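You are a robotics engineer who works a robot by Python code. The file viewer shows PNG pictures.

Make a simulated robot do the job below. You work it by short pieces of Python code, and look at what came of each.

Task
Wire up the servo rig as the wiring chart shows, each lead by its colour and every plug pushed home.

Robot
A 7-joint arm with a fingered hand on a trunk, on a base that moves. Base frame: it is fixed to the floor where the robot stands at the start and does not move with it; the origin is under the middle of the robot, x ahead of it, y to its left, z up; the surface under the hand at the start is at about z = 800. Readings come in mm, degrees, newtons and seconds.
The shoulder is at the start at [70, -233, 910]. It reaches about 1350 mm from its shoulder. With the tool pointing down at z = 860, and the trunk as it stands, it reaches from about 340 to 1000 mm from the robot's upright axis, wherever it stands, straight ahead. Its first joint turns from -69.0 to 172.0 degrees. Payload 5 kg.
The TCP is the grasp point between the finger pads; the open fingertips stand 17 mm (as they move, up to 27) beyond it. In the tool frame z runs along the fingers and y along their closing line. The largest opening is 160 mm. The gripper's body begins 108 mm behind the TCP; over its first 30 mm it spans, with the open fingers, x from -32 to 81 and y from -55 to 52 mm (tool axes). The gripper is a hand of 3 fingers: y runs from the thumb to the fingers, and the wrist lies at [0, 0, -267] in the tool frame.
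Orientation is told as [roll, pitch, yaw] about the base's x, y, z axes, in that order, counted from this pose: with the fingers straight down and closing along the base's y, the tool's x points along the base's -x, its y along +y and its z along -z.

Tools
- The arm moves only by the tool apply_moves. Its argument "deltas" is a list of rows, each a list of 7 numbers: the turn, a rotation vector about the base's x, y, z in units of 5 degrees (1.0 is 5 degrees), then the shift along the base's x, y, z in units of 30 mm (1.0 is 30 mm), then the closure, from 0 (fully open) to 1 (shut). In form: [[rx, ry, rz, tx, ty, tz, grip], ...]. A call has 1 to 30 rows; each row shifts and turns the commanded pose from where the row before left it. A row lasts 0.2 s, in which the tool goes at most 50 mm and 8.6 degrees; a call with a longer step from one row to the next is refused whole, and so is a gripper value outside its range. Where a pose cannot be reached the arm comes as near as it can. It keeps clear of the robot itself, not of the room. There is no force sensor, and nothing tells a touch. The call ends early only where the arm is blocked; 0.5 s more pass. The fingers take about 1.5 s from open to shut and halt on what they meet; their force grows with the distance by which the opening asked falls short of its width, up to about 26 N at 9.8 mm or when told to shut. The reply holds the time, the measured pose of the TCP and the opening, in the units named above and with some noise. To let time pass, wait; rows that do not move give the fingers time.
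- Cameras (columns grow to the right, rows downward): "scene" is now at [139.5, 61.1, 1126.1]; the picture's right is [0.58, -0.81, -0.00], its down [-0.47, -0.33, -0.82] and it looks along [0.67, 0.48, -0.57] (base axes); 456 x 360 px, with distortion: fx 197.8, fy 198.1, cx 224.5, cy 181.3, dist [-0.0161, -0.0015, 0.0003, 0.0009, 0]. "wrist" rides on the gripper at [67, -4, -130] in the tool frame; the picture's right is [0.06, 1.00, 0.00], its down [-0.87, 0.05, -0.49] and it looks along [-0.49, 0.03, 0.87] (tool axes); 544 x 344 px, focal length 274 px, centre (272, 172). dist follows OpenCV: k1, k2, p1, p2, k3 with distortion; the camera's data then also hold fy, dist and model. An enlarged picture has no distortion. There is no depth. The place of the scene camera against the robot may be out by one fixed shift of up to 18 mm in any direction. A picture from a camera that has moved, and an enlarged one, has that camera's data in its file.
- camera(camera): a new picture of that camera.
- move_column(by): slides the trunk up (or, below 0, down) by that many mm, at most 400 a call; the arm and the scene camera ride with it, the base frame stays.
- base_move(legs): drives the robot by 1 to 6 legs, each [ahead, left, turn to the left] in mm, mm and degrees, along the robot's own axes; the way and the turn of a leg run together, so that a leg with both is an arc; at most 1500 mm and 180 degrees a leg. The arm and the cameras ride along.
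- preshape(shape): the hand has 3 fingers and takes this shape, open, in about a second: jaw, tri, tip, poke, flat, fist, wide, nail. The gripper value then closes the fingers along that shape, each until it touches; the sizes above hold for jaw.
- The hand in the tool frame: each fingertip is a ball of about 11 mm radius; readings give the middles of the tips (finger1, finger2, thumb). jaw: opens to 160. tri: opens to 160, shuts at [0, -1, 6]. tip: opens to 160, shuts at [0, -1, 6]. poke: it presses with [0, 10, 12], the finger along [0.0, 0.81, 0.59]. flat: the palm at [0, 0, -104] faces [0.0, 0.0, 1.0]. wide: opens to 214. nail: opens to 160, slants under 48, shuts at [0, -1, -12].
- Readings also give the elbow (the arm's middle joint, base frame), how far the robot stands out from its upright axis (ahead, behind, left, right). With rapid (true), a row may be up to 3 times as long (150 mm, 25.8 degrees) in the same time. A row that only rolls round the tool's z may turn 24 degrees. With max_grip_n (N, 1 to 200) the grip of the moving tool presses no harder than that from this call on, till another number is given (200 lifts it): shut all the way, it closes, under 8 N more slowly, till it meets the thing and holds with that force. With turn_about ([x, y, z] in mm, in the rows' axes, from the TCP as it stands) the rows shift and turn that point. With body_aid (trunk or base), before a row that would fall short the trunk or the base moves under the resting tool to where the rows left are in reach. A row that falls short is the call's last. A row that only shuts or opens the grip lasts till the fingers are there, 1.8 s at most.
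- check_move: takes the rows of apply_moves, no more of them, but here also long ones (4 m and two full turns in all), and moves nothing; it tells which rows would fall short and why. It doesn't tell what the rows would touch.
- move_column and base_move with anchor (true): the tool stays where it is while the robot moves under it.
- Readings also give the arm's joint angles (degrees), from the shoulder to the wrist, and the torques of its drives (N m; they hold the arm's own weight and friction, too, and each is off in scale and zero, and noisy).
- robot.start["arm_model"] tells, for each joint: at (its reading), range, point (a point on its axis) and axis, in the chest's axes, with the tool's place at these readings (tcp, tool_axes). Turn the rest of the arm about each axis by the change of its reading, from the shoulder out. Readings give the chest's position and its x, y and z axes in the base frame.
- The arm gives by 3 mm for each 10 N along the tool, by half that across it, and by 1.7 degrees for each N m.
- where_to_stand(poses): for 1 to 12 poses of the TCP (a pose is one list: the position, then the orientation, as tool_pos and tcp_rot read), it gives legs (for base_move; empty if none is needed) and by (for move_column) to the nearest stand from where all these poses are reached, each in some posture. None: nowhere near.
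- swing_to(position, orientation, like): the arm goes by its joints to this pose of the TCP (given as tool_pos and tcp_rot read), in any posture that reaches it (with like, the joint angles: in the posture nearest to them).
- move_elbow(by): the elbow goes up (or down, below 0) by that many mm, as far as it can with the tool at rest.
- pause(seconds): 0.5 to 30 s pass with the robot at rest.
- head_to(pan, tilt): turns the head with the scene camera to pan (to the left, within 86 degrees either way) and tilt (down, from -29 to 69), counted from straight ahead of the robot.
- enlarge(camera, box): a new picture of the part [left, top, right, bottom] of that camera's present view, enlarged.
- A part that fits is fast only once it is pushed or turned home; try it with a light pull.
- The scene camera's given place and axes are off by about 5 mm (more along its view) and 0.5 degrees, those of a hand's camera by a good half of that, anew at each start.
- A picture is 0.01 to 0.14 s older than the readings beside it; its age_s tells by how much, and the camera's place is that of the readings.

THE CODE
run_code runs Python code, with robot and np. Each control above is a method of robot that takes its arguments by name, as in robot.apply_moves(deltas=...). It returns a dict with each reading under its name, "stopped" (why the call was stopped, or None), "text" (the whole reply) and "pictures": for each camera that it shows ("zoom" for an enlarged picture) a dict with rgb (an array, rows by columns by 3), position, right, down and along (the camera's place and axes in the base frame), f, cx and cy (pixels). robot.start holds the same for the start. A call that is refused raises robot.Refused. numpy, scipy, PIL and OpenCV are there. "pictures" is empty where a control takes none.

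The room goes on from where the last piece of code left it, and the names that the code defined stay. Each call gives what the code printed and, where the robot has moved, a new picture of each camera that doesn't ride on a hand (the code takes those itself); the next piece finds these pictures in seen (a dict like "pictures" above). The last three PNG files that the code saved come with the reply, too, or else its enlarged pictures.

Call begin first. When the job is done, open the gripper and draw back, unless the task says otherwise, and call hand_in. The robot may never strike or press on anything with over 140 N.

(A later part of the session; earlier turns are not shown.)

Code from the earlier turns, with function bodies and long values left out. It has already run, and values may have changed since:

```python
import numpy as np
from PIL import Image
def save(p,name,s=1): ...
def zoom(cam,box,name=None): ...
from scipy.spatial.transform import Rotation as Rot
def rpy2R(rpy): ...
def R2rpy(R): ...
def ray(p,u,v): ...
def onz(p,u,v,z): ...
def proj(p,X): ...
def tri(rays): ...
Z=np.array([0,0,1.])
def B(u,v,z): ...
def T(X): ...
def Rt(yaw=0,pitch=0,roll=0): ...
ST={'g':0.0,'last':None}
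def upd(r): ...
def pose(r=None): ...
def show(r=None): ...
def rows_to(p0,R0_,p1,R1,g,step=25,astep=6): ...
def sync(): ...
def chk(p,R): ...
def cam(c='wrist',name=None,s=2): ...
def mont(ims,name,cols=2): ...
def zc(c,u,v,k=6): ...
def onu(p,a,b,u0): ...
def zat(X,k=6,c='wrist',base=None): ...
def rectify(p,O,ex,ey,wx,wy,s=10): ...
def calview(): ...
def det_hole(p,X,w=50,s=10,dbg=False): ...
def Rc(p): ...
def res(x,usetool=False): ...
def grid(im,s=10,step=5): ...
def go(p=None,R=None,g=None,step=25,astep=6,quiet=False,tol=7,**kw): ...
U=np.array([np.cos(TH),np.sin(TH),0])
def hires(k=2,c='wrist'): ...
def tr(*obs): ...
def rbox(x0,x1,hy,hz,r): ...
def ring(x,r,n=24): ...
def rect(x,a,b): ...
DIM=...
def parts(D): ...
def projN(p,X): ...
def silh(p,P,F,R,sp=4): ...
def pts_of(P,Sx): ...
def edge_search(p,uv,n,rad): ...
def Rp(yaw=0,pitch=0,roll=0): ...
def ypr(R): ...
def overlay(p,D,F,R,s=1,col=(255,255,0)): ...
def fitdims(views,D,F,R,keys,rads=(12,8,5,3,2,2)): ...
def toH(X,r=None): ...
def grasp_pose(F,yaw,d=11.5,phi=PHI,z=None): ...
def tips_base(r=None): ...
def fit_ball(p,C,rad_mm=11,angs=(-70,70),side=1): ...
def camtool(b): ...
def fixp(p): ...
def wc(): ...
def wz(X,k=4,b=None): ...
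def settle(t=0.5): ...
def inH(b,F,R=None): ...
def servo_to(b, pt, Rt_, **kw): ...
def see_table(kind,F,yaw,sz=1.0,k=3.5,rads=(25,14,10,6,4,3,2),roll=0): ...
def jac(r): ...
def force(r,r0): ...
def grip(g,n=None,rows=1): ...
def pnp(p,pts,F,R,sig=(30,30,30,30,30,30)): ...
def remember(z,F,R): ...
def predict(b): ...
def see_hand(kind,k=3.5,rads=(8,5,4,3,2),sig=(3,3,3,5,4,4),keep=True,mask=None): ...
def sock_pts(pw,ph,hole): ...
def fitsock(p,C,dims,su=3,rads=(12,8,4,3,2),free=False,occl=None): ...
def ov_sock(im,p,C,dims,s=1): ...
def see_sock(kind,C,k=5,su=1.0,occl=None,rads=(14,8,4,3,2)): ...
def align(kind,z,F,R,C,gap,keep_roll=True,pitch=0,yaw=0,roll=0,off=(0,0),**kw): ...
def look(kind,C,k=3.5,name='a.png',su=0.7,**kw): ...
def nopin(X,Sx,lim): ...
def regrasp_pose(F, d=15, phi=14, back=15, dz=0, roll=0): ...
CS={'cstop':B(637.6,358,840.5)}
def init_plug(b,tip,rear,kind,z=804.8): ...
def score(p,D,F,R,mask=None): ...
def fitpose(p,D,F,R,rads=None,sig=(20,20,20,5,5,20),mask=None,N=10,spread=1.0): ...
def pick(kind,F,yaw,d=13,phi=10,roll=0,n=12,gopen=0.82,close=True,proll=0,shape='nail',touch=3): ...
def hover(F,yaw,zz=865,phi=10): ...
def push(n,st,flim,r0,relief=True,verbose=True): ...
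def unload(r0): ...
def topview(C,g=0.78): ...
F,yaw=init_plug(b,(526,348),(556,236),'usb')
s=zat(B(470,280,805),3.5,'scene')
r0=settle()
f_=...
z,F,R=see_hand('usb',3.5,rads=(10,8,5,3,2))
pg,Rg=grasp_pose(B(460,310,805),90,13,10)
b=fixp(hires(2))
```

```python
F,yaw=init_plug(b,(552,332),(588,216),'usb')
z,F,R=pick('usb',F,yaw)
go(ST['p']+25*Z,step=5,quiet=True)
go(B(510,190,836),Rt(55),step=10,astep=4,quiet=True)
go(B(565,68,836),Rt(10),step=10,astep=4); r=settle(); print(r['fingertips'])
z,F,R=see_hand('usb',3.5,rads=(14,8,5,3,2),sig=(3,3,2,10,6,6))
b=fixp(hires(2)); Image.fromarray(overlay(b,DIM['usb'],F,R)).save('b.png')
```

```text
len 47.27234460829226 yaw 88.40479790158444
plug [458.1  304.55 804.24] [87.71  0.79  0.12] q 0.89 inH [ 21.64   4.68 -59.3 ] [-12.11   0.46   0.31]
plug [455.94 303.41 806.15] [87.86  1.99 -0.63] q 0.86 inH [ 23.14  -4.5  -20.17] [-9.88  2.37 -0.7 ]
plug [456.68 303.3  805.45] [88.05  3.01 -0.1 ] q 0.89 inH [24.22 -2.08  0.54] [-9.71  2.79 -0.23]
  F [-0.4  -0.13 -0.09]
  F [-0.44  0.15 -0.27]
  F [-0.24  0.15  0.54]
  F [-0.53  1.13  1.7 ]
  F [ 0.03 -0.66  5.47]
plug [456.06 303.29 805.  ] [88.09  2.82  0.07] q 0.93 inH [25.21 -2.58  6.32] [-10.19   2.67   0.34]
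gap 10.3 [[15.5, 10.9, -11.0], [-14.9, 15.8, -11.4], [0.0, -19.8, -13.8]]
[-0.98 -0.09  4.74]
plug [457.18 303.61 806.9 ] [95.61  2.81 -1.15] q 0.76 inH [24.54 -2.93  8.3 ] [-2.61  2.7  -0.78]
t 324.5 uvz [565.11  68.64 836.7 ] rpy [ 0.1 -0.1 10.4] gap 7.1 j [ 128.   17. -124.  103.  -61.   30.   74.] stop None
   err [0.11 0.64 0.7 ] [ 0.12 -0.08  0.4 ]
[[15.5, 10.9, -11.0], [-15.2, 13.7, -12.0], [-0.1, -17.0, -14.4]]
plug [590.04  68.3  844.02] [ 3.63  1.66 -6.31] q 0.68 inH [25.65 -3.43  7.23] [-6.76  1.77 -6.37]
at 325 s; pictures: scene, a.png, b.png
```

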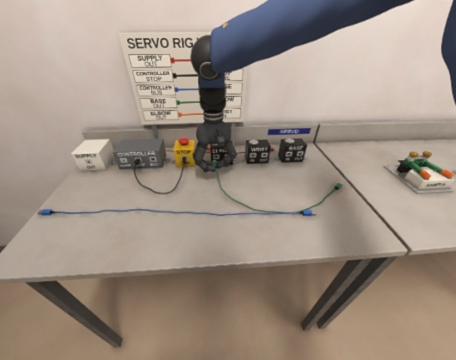

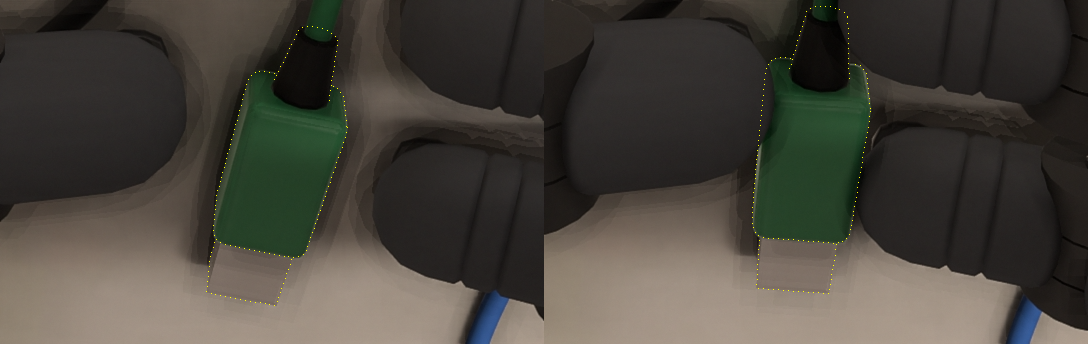

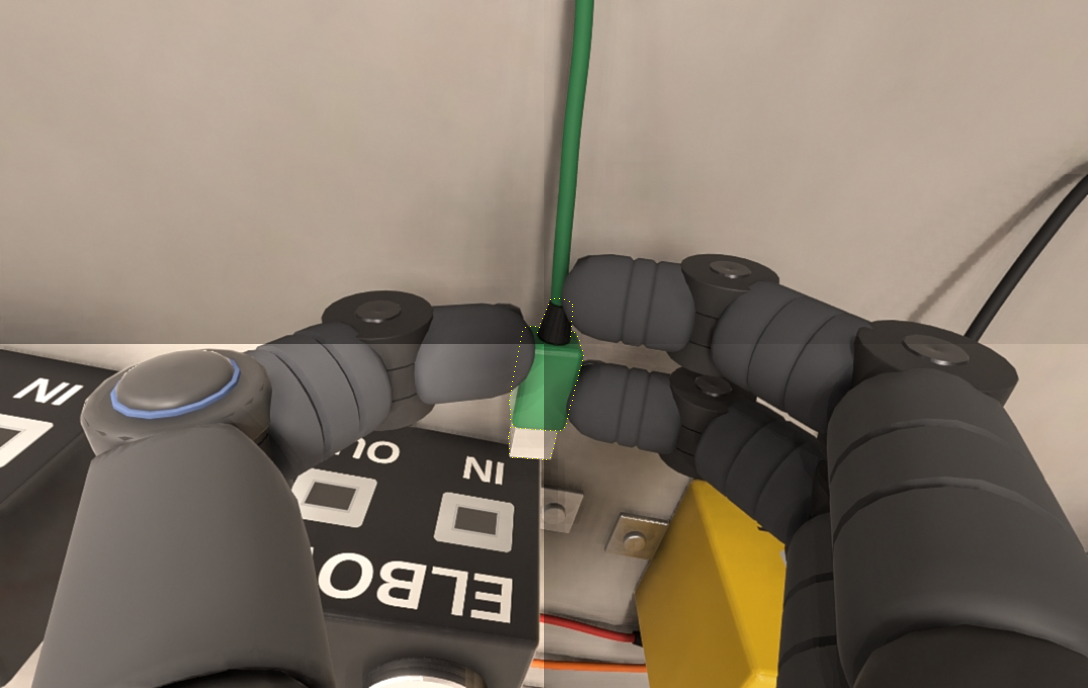

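```python
C=onu(b,476,521,638.5); zs,C=see_sock('usb',C,su=10)
align('usb',z,F,R,C,4,keep_roll=False,pitch=1); r0=settle()
z,F,R,C=look('usb',C,su=10,k=4)
s=zat(C,6,'scene'); save(s,'b.png',2)
```

```text
sock [637.75  59.9  840.22] q 0.85
t 326.7 uvz [595.61  62.7  831.3 ] rpy [ 5.9 -1.3  6.3] gap 7.0 j [ 126.   20. -124.  101.  -58.   29.   75.] stop None
   err [-0.47  0.58 -0.91] [-0.31  0.01  0.15]
plug [621.5   60.65 839.67] [-0.11  1.68 -0.22] q 0.63 inH [25.38 -3.42  7.56] [-6.72  2.29 -6.22]
sock [638.96  60.19 839.95] q 0.62 | tip-sock [-4.76  0.43 -0.66] F-sock [-17.46   0.45  -0.28]
at 327 s; pictures: scene, a.png, b.png
```

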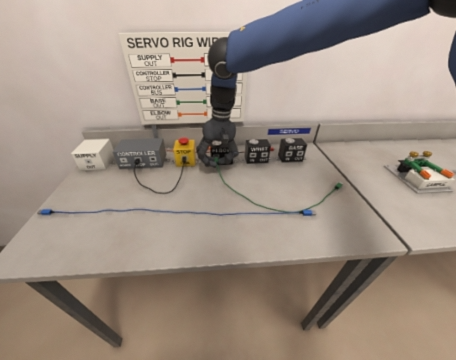

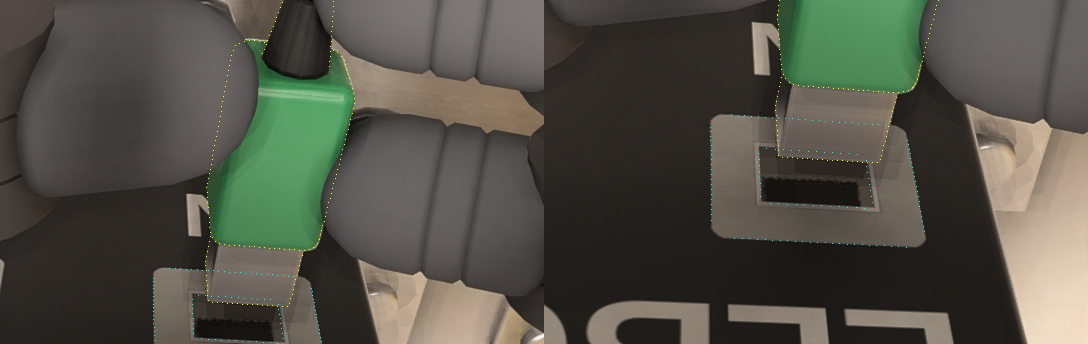

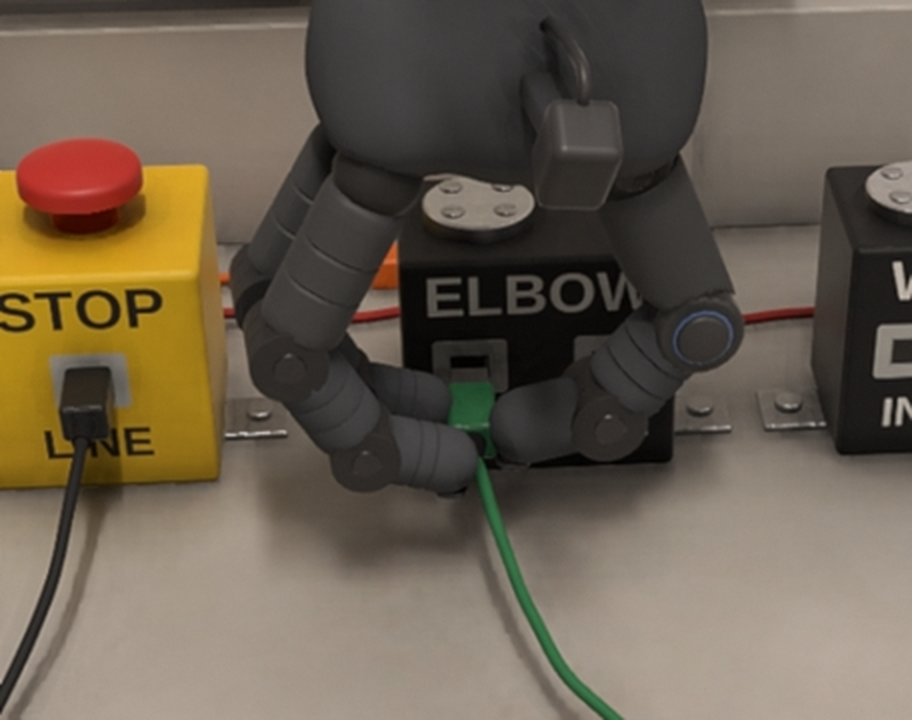

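```python
Cw=C.copy()
go(ST['p']+B(2.5,-0.4,0.4),quiet=True); r0=settle(); print(T(camtool(wc())[0]))
hit=push(6,1.5,9,r0)
z,F,R,C=look('usb',Cw,su=1,k=4,mask=lambda X,Sx:X[:,0]<3)
```

```text
[597.39  63.   834.23]
  F [ 0.04  0.24 -0.71] tcp [600.23  62.35 833.69] 7.0
  F [ 0.09  0.22 -1.25] tcp [600.74  62.81 833.54] 7.0
  F [-1.46  0.04  0.29] tcp [602.16  62.82 834.06] 7.0
  F [-2.79 -0.19 -0.88] tcp [604.05  62.   833.56] 7.0
  F [-2.75 -0.34 -0.85] tcp [604.93  62.67 833.08] 6.9
  F [-3.6   0.23 -1.27] tcp [605.64  62.34 834.47] 6.8
plug [631.32  61.13 841.15] [-0.07  1.28 -1.44] q 0.46 inH [25.52 -3.42  6.52] [-6.69  1.83 -7.42]
sock [637.98  60.95 840.73] q 0.45 | tip-sock [6.04 0.16 0.14] F-sock [-6.66  0.17  0.42]
at 334 s; pictures: scene, a.png
```

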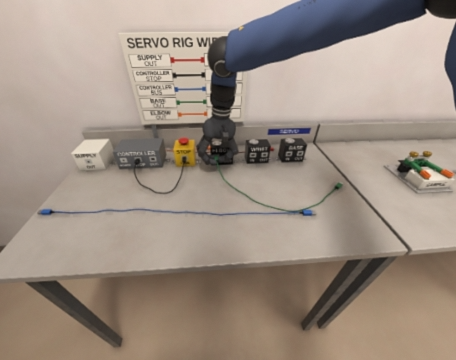

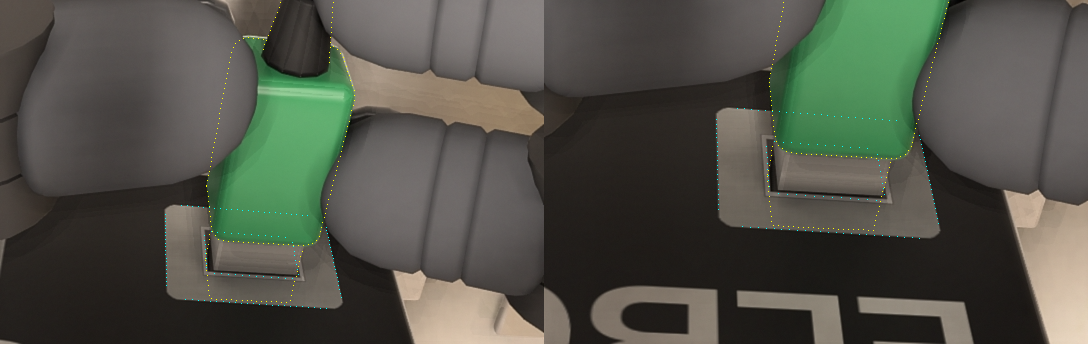

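```python
grip(1.0,20,2)
hit=push(12,1.3,22,r0)
z,F,R=see_hand('usb',4,mask=lambda X,Sx:X[:,0]<0.1); print(T(F-Cw))
b=fixp(hires(2)); save(b,'b.png')
```

```text
gap 6.4 [[15.5, 10.9, -11.0], [-15.2, 13.7, -12.0], [-0.1, -16.1, -13.8]]
  F [-4.79 -0.29 -0.  ] tcp [605.8   62.35 834.15] 5.8
  F [-8.51 -0.38 -1.08] tcp [607.98  61.35 834.44] 5.6
  F [-10.29  -0.65  -0.01] tcp [608.64  62.82 835.21] 5.6
  F [-11.64  -0.28  -0.19] tcp [609.19  62.76 835.03] 5.6
  F [-8.66 -0.18 -1.24] tcp [610.98  61.16 833.51] 5.5
  F [-9.03  0.22  0.21] tcp [611.84  61.96 832.44] 5.5
  F [-9.93 -0.36  0.67] tcp [612.06  61.47 834.29] 5.5
  F [-14.74  -1.19   1.77] tcp [612.46  61.37 834.31] 5.7
  F [-16.26  -3.01  -0.15] tcp [612.6   61.55 834.57] 5.7
  F [-19.34  -1.61   1.2 ] tcp [614.11  62.31 833.97] 5.7
  F [-22.93  -0.96  -0.15] tcp [614.35  62.2  834.25] 5.4
plug [638.96  61.44 841.04] [ 0.37  1.57 -1.77] q 0.39 inH [24.52 -2.89  6.52] [-6.39  2.33 -7.72]
[0.01 1.25 1.09]
at 345 s; pictures: scene, b.png
```

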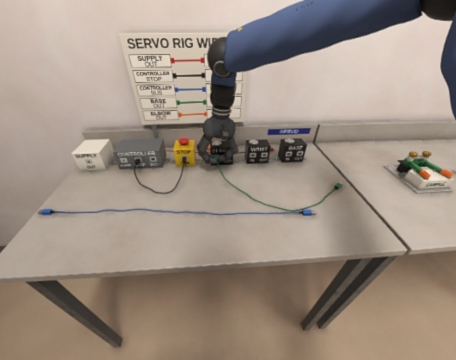

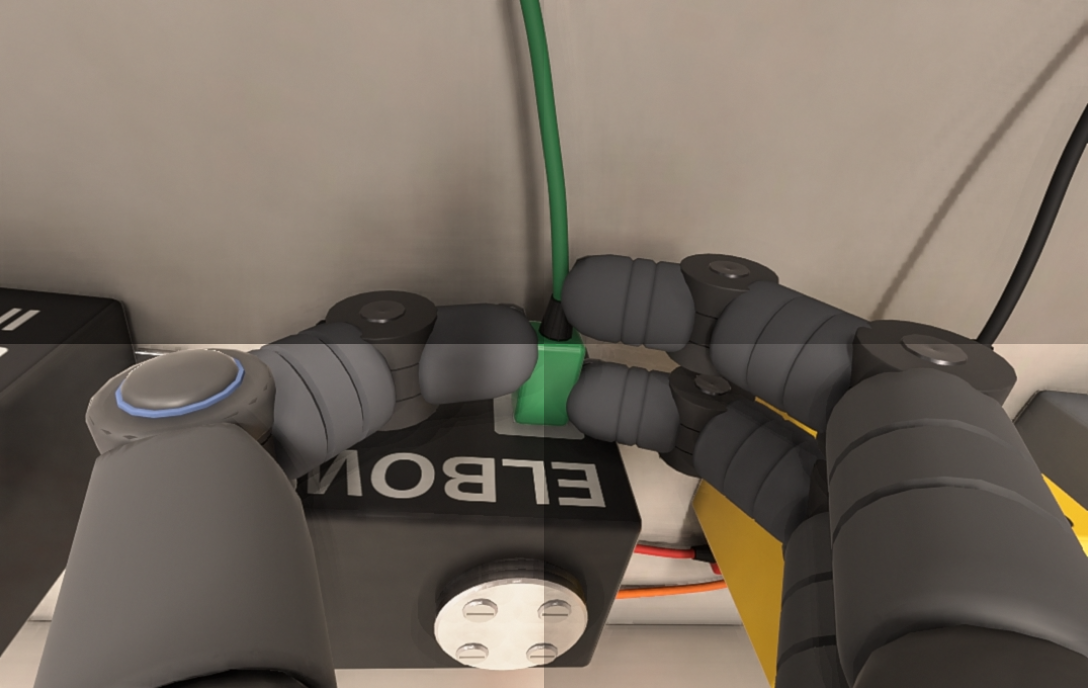

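```python
def release_check(Cw,r0,g=0.84,name='a.png'):
    unload(r0); grip(g); sync()
    go(ST['p']+B(-6,0,50),step=10,quiet=True)
    zt=topview(Cw+2.5*U); save(zt,name,2); print('cam',T(zt['position']-Cw))
CS['ein']=Cw
release_check(Cw,r0)
go(B(420,-190,930),Rt(-60),step=35,astep=8,quiet=True)
hover(B(372,-214,805),-90)
b=fixp(hires(2)); save(b,'b.png')
```

```text
unloaded [ 2.71 -0.32 -1.15]
gap 26.2 [[15.2, 24.3, -12.0], [-14.7, 24.0, -12.2], [-0.3, -25.3, -12.9]]
cam [ -1.5    0.25 228.75]
t 360.9 uvz [ 372.61 -188.91  867.5 ] rpy [  0.    0.3 -79.9] gap 33.8 j [ 142.   49. -127.  133.  -72.   26.  158.] stop None
at 361 s; pictures: scene, a.png, b.png
```

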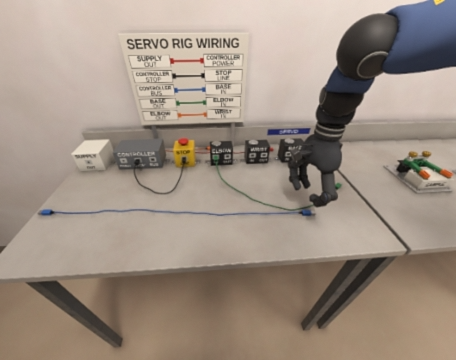

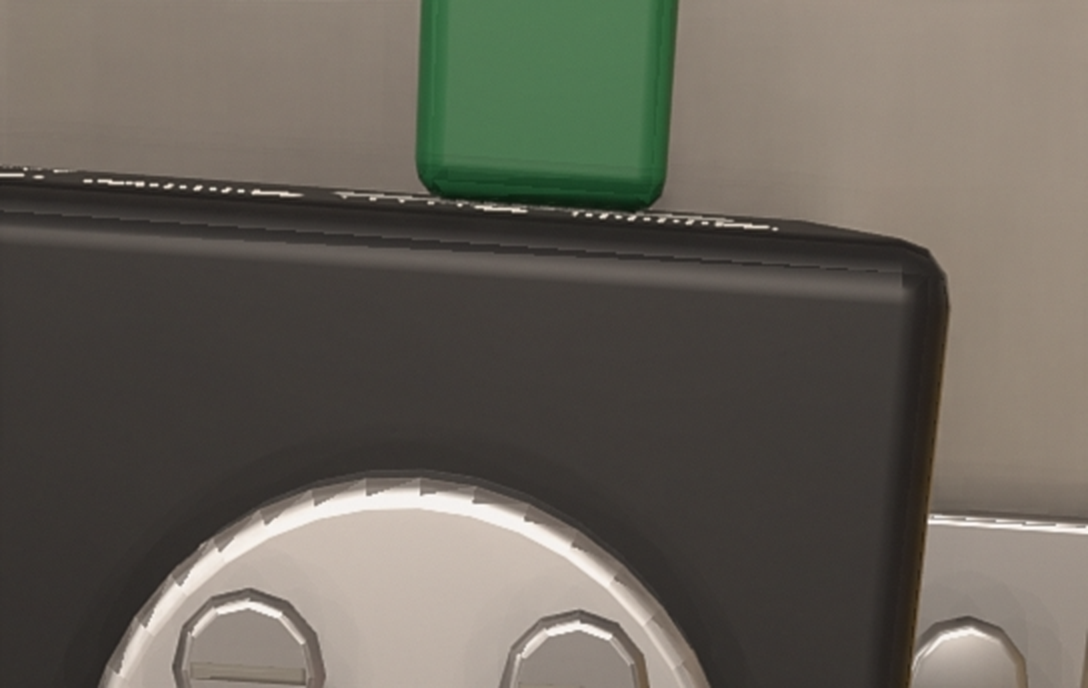

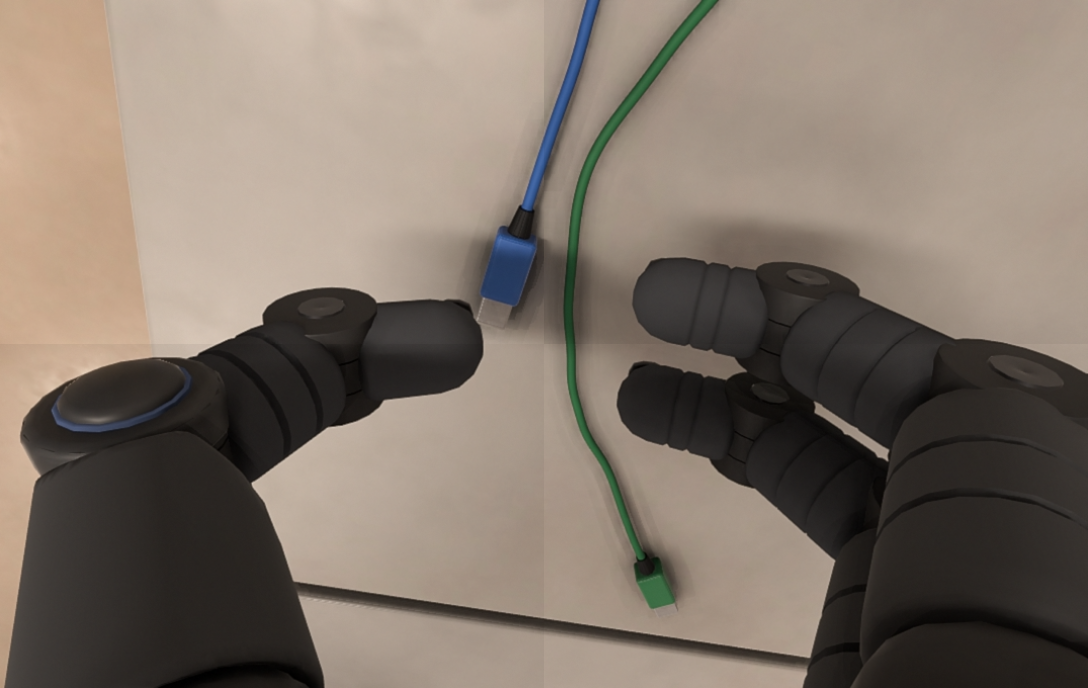

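```python
F,yaw=init_plug(b,(663,614),(645,560),'usb'); print(T(F))
hover(F,yaw)
b=wc(); z=wz(F,2.5,b); save(z,'b.png',2)
z,F,R=see_table('usb',F,yaw); mont([overlay(z,DIM['usb'],F,R)],'a.png',1)
```

```text
len 46.737446355868045 yaw -58.79354637874551
[ 479.57 -371.88  804.8 ]
t 363.8 uvz [ 463.06 -350.61  863.6 ] rpy [  0.4  -0.4 -49.1] gap 33.8 j [ 144.   56. -138.  116.  -78.   23.  100.] stop None
plug [ 480.37 -368.32  805.3 ] [-53.46  -0.38   2.09] q 0.89 inH [ 23.03  -0.65 -58.31] [-4.38  0.01  1.66]
at 364 s; pictures: scene, b.png, a.png
```

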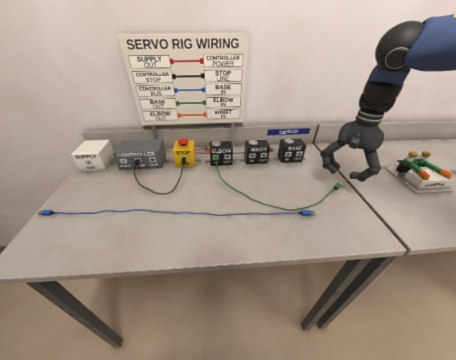

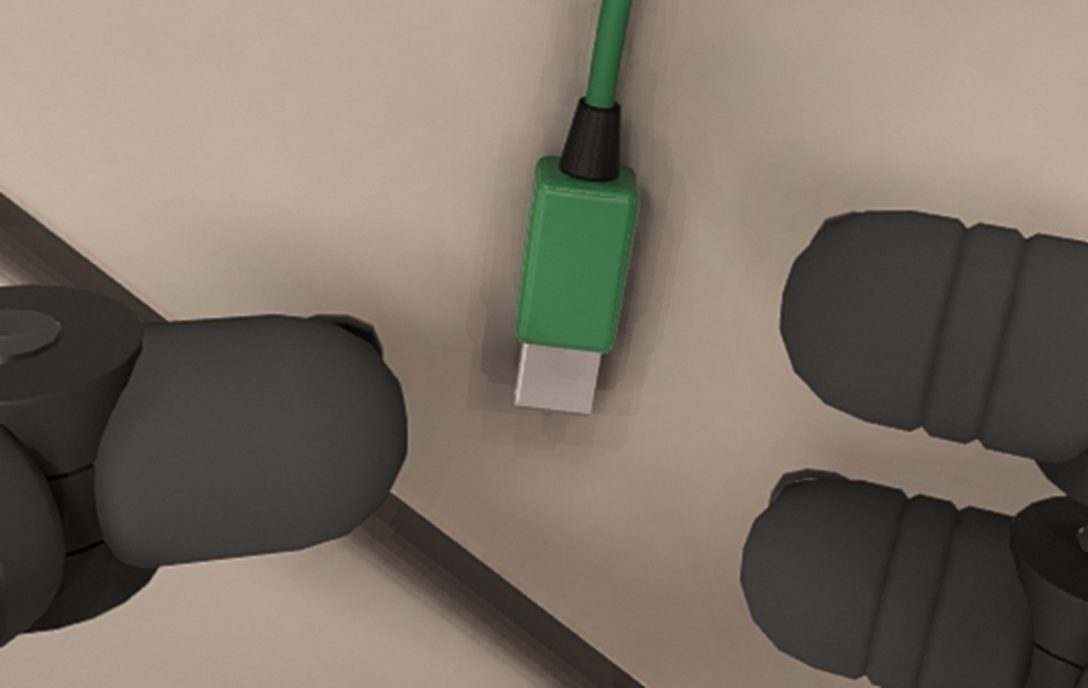

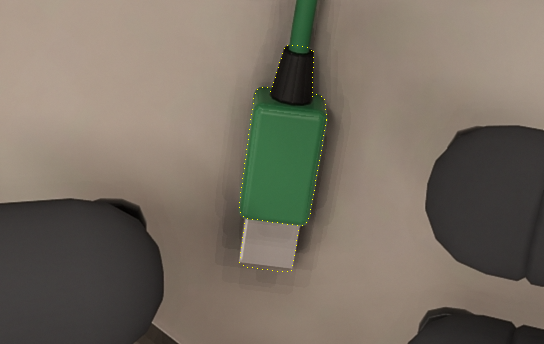

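```python
def putdown(drop):
    r0=settle(); go(ST['p']-drop*Z,step=4,quiet=True)
    for i in range(8):
        go(ST['p']-1.2*Z,quiet=True,tol=12);r=settle();f_=force(r,r0)
        if f_[2]>1.5: break
    print('down',f_)
z,F,R=pick('usb',F,ypr(R)[0])
go(ST['p']+12*Z,step=4,quiet=True)
go(ST['p']+B(80,8,0),Rot.from_rotvec([0,0,5],degrees=True).as_matrix()@ST['R'],step=8)
putdown(8); z,F,R=see_hand('usb',3.5); Fgr=F.copy(); yawgr=ypr(R)[0]
grip(0.8); go(ST['p']+100*Z,step=15,quiet=True); sync()
hover(B(362,-210,805),-92)
b=fixp(hires(2)); save(b,'b.png')
```

```text
plug [ 480.36 -368.34  805.3 ] [-53.47  -0.4    2.08] q 0.9 inH [ 23.03  -0.66 -58.3 ] [-4.38 -0.01  1.65]
plug [ 479.34 -369.95  805.48] [-53.67  -0.04   0.13] q 0.84 inH [ 25.75  -2.54 -19.79] [-10.24  -0.23   0.23]
plug [ 479.41 -367.62  806.52] [-53.24   2.77   0.64] q 0.94 inH [23.38 -3.46 -0.67] [-9.8   3.1   0.71]
  F [ 0.13 -0.25  0.16]
  F [-0.23 -0.01  0.26]
  F [0.05 0.12 2.46]
  F [-1.31  1.31  3.87]
plug [ 479.03 -368.56  805.04] [-53.4    2.47   0.38] q 0.93 inH [24.5  -1.83  6.62] [-9.92  2.3   0.14]
gap 8.6 [[15.1, 11.9, -11.5], [-14.9, 13.8, -10.5], [0.7, -19.4, -12.8]]
[1.03 0.98 5.03]
plug [ 477.74 -369.8   806.45] [-52.15   2.67   0.5 ] q 0.74 inH [23.83 -4.66  6.42] [-8.77  2.52  0.28]
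t 377.2 uvz [ 543.6  -340.78  810.1 ] rpy [  0.    0.3 -38.7] gap 6.8 j [ 135.   50. -138.  107.  -72.   23.   88.] stop None
   err [1.22 0.53 0.35] [-0.04  0.26 -0.18]
down [ 0.5  -0.79  4.13]
plug [ 559.79 -361.1   805.93] [-47.34   2.76  -0.45] q 0.67 inH [23.83 -3.94  7.11] [-9.01  2.57 -0.5 ]
gap 34.5 [[15.5, 26.6, -12.3], [-15.0, 27.8, -13.1], [0.0, -24.5, -14.0]]
t 390.0 uvz [ 360.47 -185.46  866.1 ] rpy [ -0.2  -0.2 -82.1] gap 35.1 j [ 140.   50. -123.  135.  -74.   26.  161.] stop None
at 390 s; pictures: scene, a.png, b.png
```

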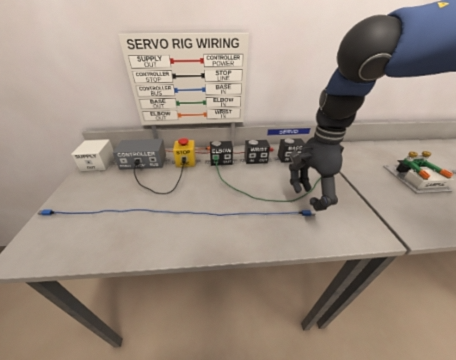

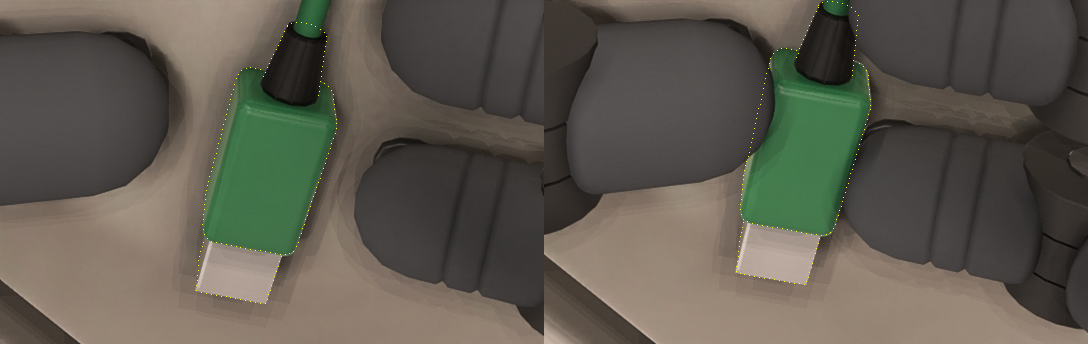

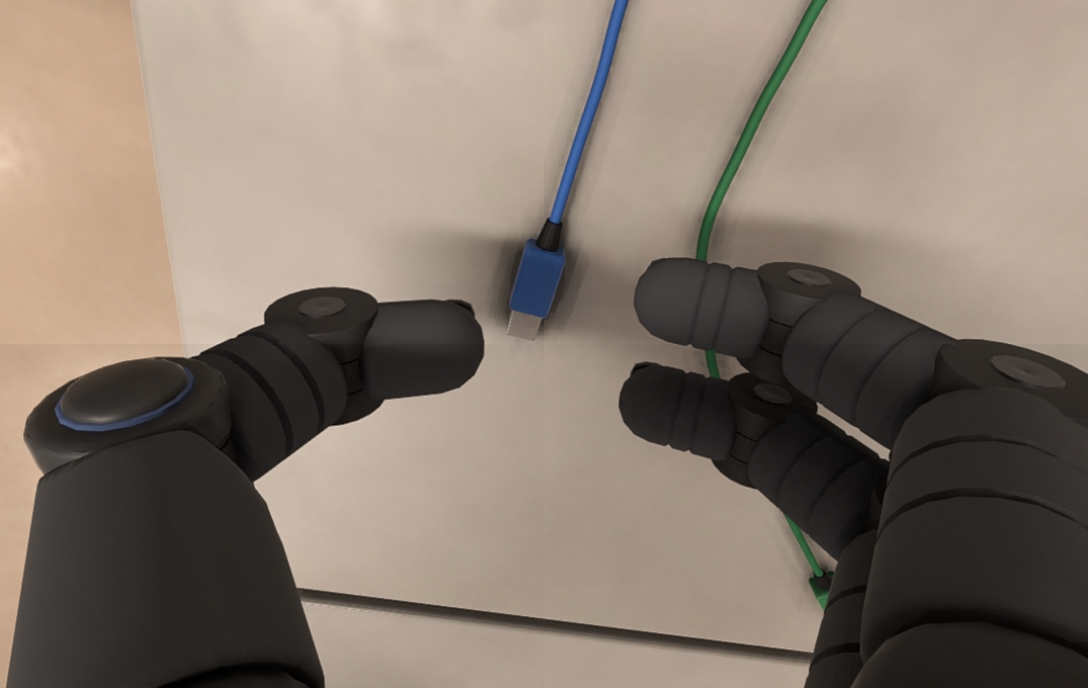

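```python
F,yaw=init_plug(b,(520,336),(554,221),'usb')
z,F,R=pick('usb',F,yaw)
go(ST['p']+45*Z,step=5,quiet=True)
go(B(470,-215,850),Rt(-35),step=10,astep=4,quiet=True)
go(B(565,-225,836),Rt(10),step=10,astep=4); r=settle(); print(r['fingertips'])
z,F,R=see_hand('usb',3.5,rads=(14,8,5,3,2),sig=(3,3,2,10,6,6))
b=fixp(hires(2)); Image.fromarray(overlay(b,DIM['usb'],F,R)).save('b.png')
```

```text
len 48.40322927274759 yaw -94.14963376759681
plug [ 357.95 -211.94  805.53] [-94.44   2.04  -0.36] q 0.89 inH [ 25.29  -7.33 -61.2 ] [-12.4    2.23  -0.11]
plug [ 356.6  -212.29  804.94] [-94.72   1.02  -0.47] q 0.82 inH [ 24.25  -3.15 -17.61] [-10.39   1.15  -0.59]
plug [ 357.   -212.8   806.96] [-94.44   2.56  -0.24] q 0.9 inH [24.79 -3.84 -1.53] [-9.63  2.67 -0.28]
  F [ 0.68  0.11 -0.35]
  F [ 0.69  0.19 -0.37]
  F [ 0.46  0.24 -0.19]
  F [0.71 1.02 2.63]
  F [0.87 0.93 3.42]
plug [ 358.   -211.99  804.67] [-94.32   3.     0.03] q 0.91 inH [23.69 -2.81  6.73] [-9.6   3.08 -0.04]
gap 10.1 [[14.6, 13.3, -12.0], [-14.4, 14.4, -12.3], [-0.1, -19.9, -13.4]]
[1.19 0.01 3.14]
plug [ 356.76 -211.7   805.03] [-93.07   2.93  -0.11] q 0.75 inH [23.45 -4.32  7.39] [-8.31  3.01 -0.17]
t 409.3 uvz [ 566.15 -228.3   835.  ] rpy [0.1 0.1 9.6] gap 6.9 j [ 132.   41. -133.  107.  -70.   26.   49.] stop None
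   err [ 1.15 -3.3  -1.  ] [ 0.08  0.12 -0.4 ]
[[14.8, 12.6, -11.6], [-15.2, 13.0, -12.3], [-0.4, -17.1, -13.7]]
plug [ 590.37 -227.75  842.03] [ 0.27  2.34 -1.64] q 0.7 inH [24.02 -4.27  7.1 ] [-9.73  2.34 -1.73]
at 410 s; pictures: scene, a.png, b.png
```

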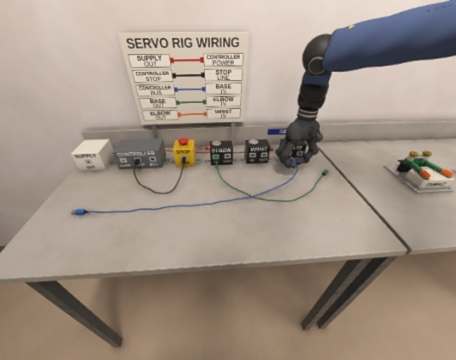

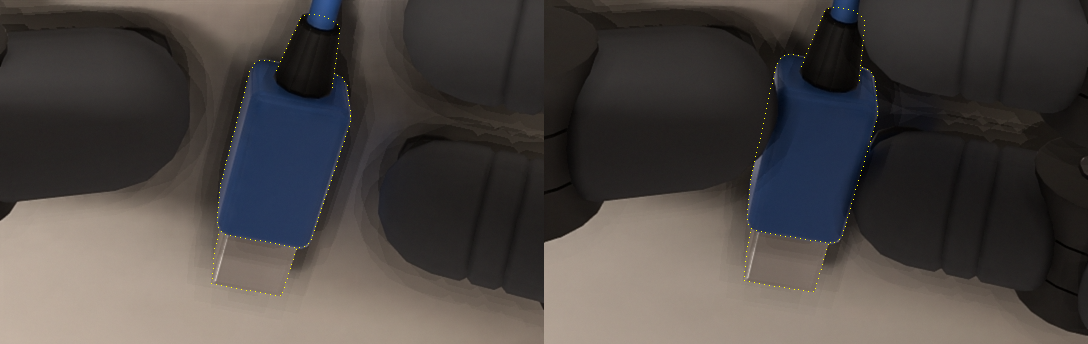

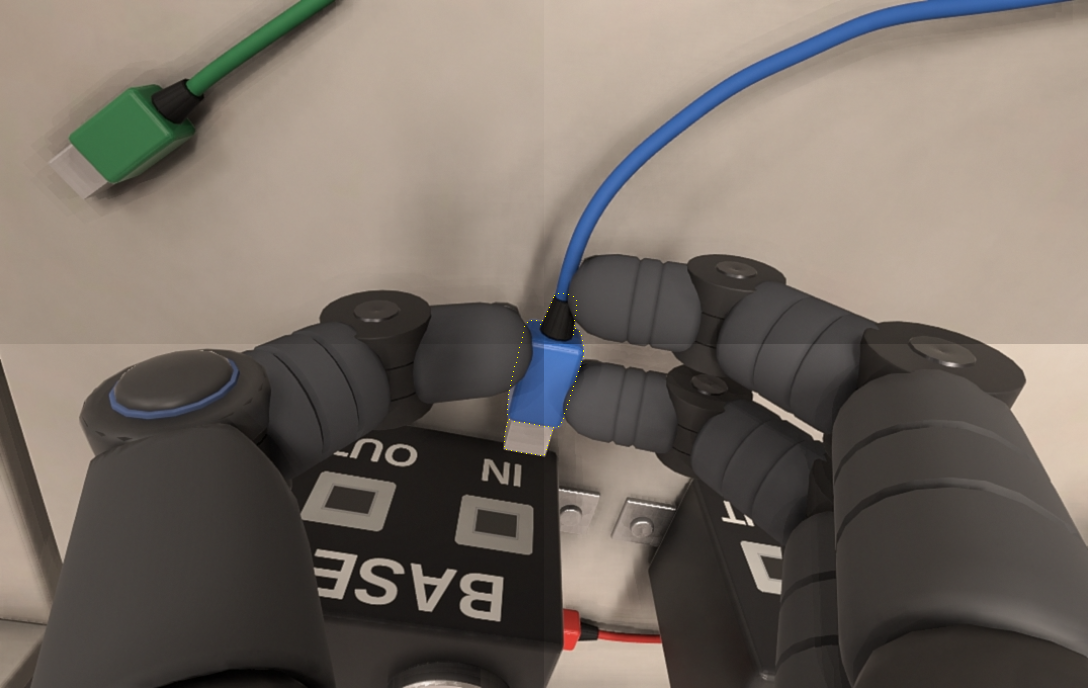

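```python
def approach(kind,z,F,R,C,**kw):
    zs,C=see_sock(kind,C,su=10)
    align(kind,z,F,R,C,4,**kw); settle()
    z,F,R,C=look(kind,C,su=10,k=4 if kind!='jack' else 3.5)
    e=T(F+R[:,0]*DIM[kind]['ml']-C); return z,F,R,C,e
z,F,R,C,e=approach('usb',z,F,R,onu(b,495,524,638.5),keep_roll=False,pitch=1,yaw=-1)
Cw=C.copy()
if np.abs(e[1:]).max()<1.5:
    go(ST['p']+B(-e[0]-2,-e[1],-e[2]),quiet=True); r0=settle(); print(T(camtool(wc())[0]))
    hit=push(6,1.5,8,r0)
    z,F,R,C=look('usb',Cw,su=1,k=4,mask=lambda X,Sx:X[:,0]<3,name='b.png')
```

```text
sock [ 637.87 -228.99  839.43] q 0.84
t 411.6 uvz [ 597.71 -227.64  831.7 ] rpy [ 1.7 -1.7  8.5] gap 6.9 j [ 130.   41. -132.  103.  -68.   25.   49.] stop None
   err [ 1.73 -2.39 -1.36] [ 0.32 -0.05 -0.15]
plug [ 620.77 -230.27  839.44] [-0.9   1.38  0.72] q 0.61 inH [23.88 -4.22  7.32] [-9.54  2.79 -1.28]
sock [ 638.6  -230.39  840.05] q 0.61 | tip-sock [-5.13 -0.08 -0.91] F-sock [-17.83   0.12  -0.61]
[ 601.74 -228.82  833.2 ]
  F [ 0.61  0.   -0.23] tcp [ 600.9  -229.2   833.07] 6.9
  F [ 0.03 -0.01 -0.37] tcp [ 603.13 -228.6   833.15] 6.8
  F [-1.69 -0.62 -0.54] tcp [ 605.16 -228.29  833.6 ] 6.8
  F [-3.29 -0.52 -0.54] tcp [ 605.32 -227.59  832.69] 6.8
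  F [-2.6  -1.51 -0.49] tcp [ 606.84 -227.39  833.41] 6.8
  F [-4.28 -0.8  -0.14] tcp [ 608.59 -227.92  833.04] 6.6
plug [ 632.63 -229.01  840.36] [-1.57  0.58  0.66] q 0.45 inH [23.83 -4.42  6.75] [-10.1    1.98  -1.32]
sock [ 639.6  -229.39  839.88] q 0.47 | tip-sock [5.73 0.03 0.35] F-sock [-6.97  0.38  0.48]
at 419 s; pictures: scene, a.png, b.png
```

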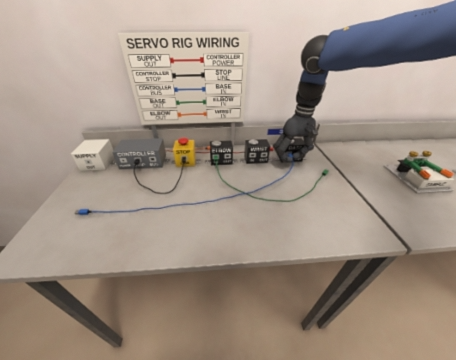

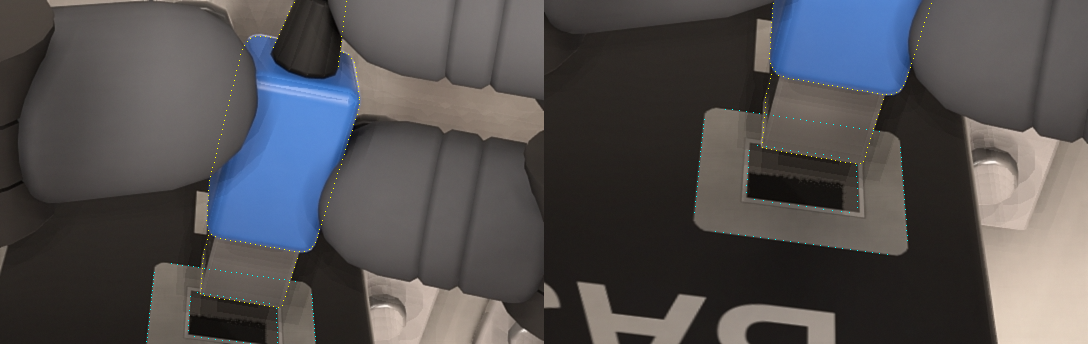

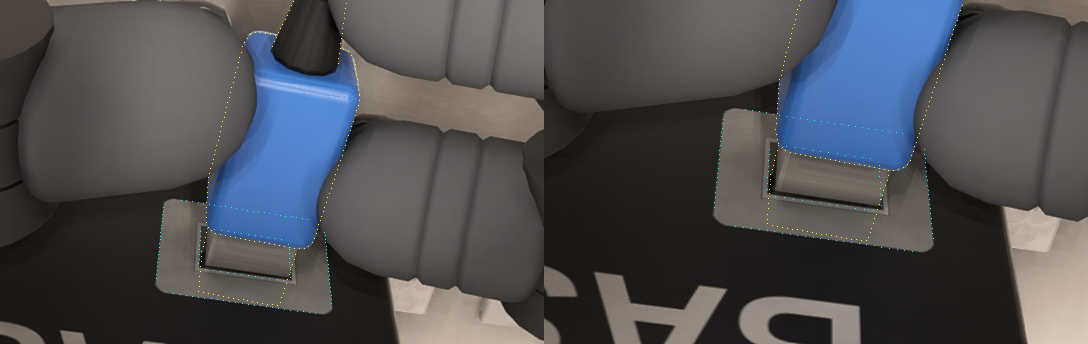

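```python
def unload(r0):
    for i in range(12):
        f_=force(ST['last'],r0)
        if f_[0]>-4: break
        go(ST['p']-U*min(2.5,max(0.6,-f_[0]*0.13)),quiet=True,tol=25); settle()
    print('unloaded',f_)
grip(1.0,20,2)
hit=push(14,1.3,22,r0)
z,F,R=see_hand('usb',4,mask=lambda X,Sx:X[:,0]<0.1); print(T(F-Cw))
b=fixp(hires(2)); save(b,'b.png')
CS['bin']=Cw
release_check(Cw+0.8*U,r0)
```

```text
gap 5.8 [[14.9, 10.1, -11.9], [-15.4, 13.5, -11.2], [-0.5, -16.6, -12.9]]
  F [-6.64 -0.35  0.74] tcp [ 609.82 -229.56  834.  ] 5.6
  F [-10.37  -1.47   1.68] tcp [ 610.45 -229.46  833.74] 5.6
  F [-13.1   -1.54   0.48] tcp [ 610.88 -228.62  833.06] 5.5
  F [-11.54  -1.58   2.27] tcp [ 612.8  -227.22  833.24] 5.6
  F [-8.34 -1.94 -0.39] tcp [ 613.88 -228.91  833.61] 5.4
  F [-9.2  -1.64 -0.21] tcp [ 614.95 -228.49  832.65] 5.4
  F [-11.55  -0.2   -0.  ] tcp [ 615.25 -228.93  832.84] 5.3
  F [-19.05  -0.69   0.89] tcp [ 614.46 -228.97  834.9 ] 5.4
  F [-23.51  -0.95   1.43] tcp [ 614.82 -229.01  835.01] 5.4
plug [ 637.58 -229.22  842.22] [ 0.4  -0.13  0.51] q 0.37 inH [22.71 -3.31  6.57] [-8.    1.48 -1.45]
[-1.02  1.17  2.17]
unloaded [-1.94 -1.04  0.71]
gap 26.5 [[14.9, 24.1, -12.5], [-15.1, 23.8, -11.7], [-0.3, -25.2, -13.2]]
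cam [  0.99   2.33 228.85]
at 438 s; pictures: scene, b.png, a.png
```

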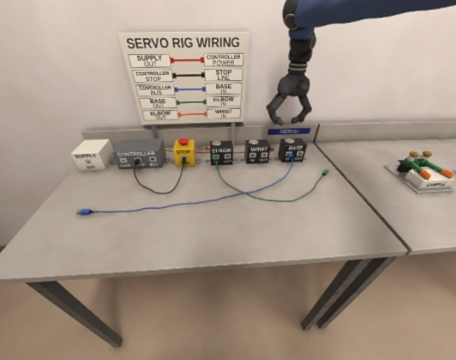

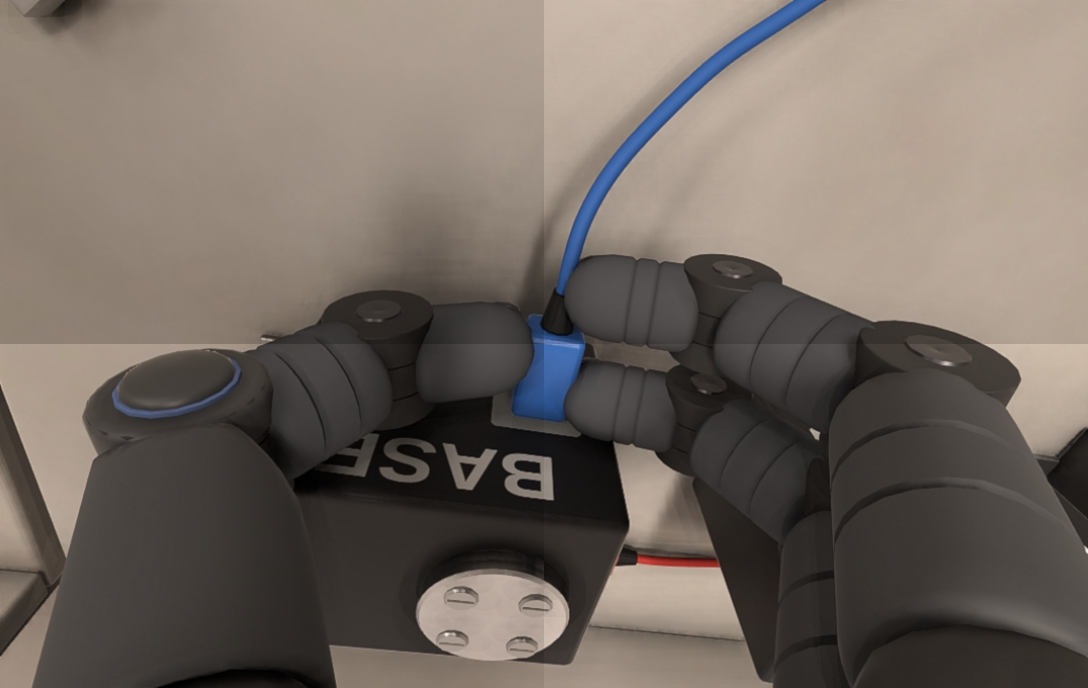

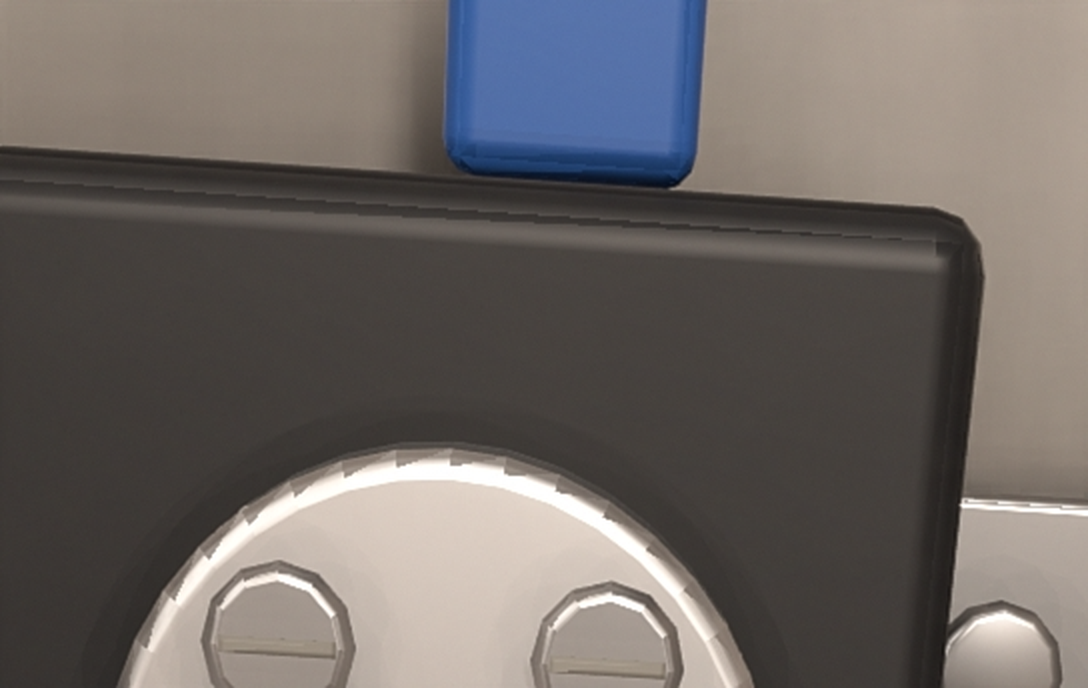

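```python
go(B(560,-300,960),Rt(-20),quiet=True)
hover(Fgr,yawgr,zz=880)
z,F,R=see_table('usb',Fgr,yawgr)
z,F,R=pick('usb',F,ypr(R)[0],roll=3,d=14)
go(ST['p']+45*Z,step=5,quiet=True)
go(B(545,-290,850),Rt(10),step=8,astep=4); r=settle(); print(r['fingertips'])
z,F,R=see_hand('usb',3.5,rads=(14,8,5,3,2),sig=(3,3,2,10,6,6))
b=fixp(hires(2)); Image.fromarray(overlay(b,DIM['usb'],F,R)).save('b.png')
```

```text
t 442.9 uvz [ 541.88 -342.74  878.5 ] rpy [ -0.1  -0.1 -37.1] gap 32.4 j [ 140.   49. -138.  105.  -76.   27.   84.] stop None
plug [ 561.33 -359.56  804.09] [-46.5    0.63   3.  ] q 0.91 inH [ 24.97  -2.87 -75.68] [-9.47  0.8   3.05]
plug [ 561.33 -359.57  804.06] [-46.55   0.48   3.02] q 0.91 inH [ 24.97  -2.87 -75.71] [-9.52  0.65  3.07]
plug [ 559.45 -360.13  805.77] [-47.1   -0.64  -0.17] q 0.89 inH [ 26.16  -4.39 -19.57] [-10.3   -0.74  -3.02]
plug [ 560.28 -360.48  805.86] [-46.58   2.46   0.26] q 0.91 inH [25.08 -3.48 -1.25] [-9.35  2.44 -2.61]
  F [-0.27 -0.03 -1.19]
  F [-0.15 -1.12  1.63]
  F [-0.49 -1.71  3.38]
plug [ 559.57 -359.71  805.11] [-46.5    2.5    0.48] q 0.92 inH [24.17 -3.69  5.22] [-10.21   2.67  -2.54]
gap 6.2 [[15.1, 11.4, -11.8], [-15.4, 11.9, -11.3], [-0.2, -18.5, -14.5]]
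[-1.14 -1.    2.89]
plug [ 559.35 -360.15  805.58] [-45.59   2.69   1.26] q 0.67 inH [24.32 -4.92  6.62] [-9.26  2.84 -1.81]
t 457.1 uvz [ 544.88 -289.31  853.1 ] rpy [ 0.   0.3 10.1] gap 6.0 j [ 136.   46. -135.  108.  -73.   26.   43.] stop None
   err [-0.12  0.69  3.1 ] [-0.05  0.3   0.1 ]
[[15.1, 11.4, -11.8], [-15.4, 11.9, -11.3], [-0.3, -18.3, -12.7]]
plug [ 570.63 -291.72  857.89] [ 0.75  3.22 -1.73] q 0.65 inH [24.75 -4.64  5.52] [-9.14  2.94 -1.72]
at 458 s; pictures: scene, a.png, b.png
```

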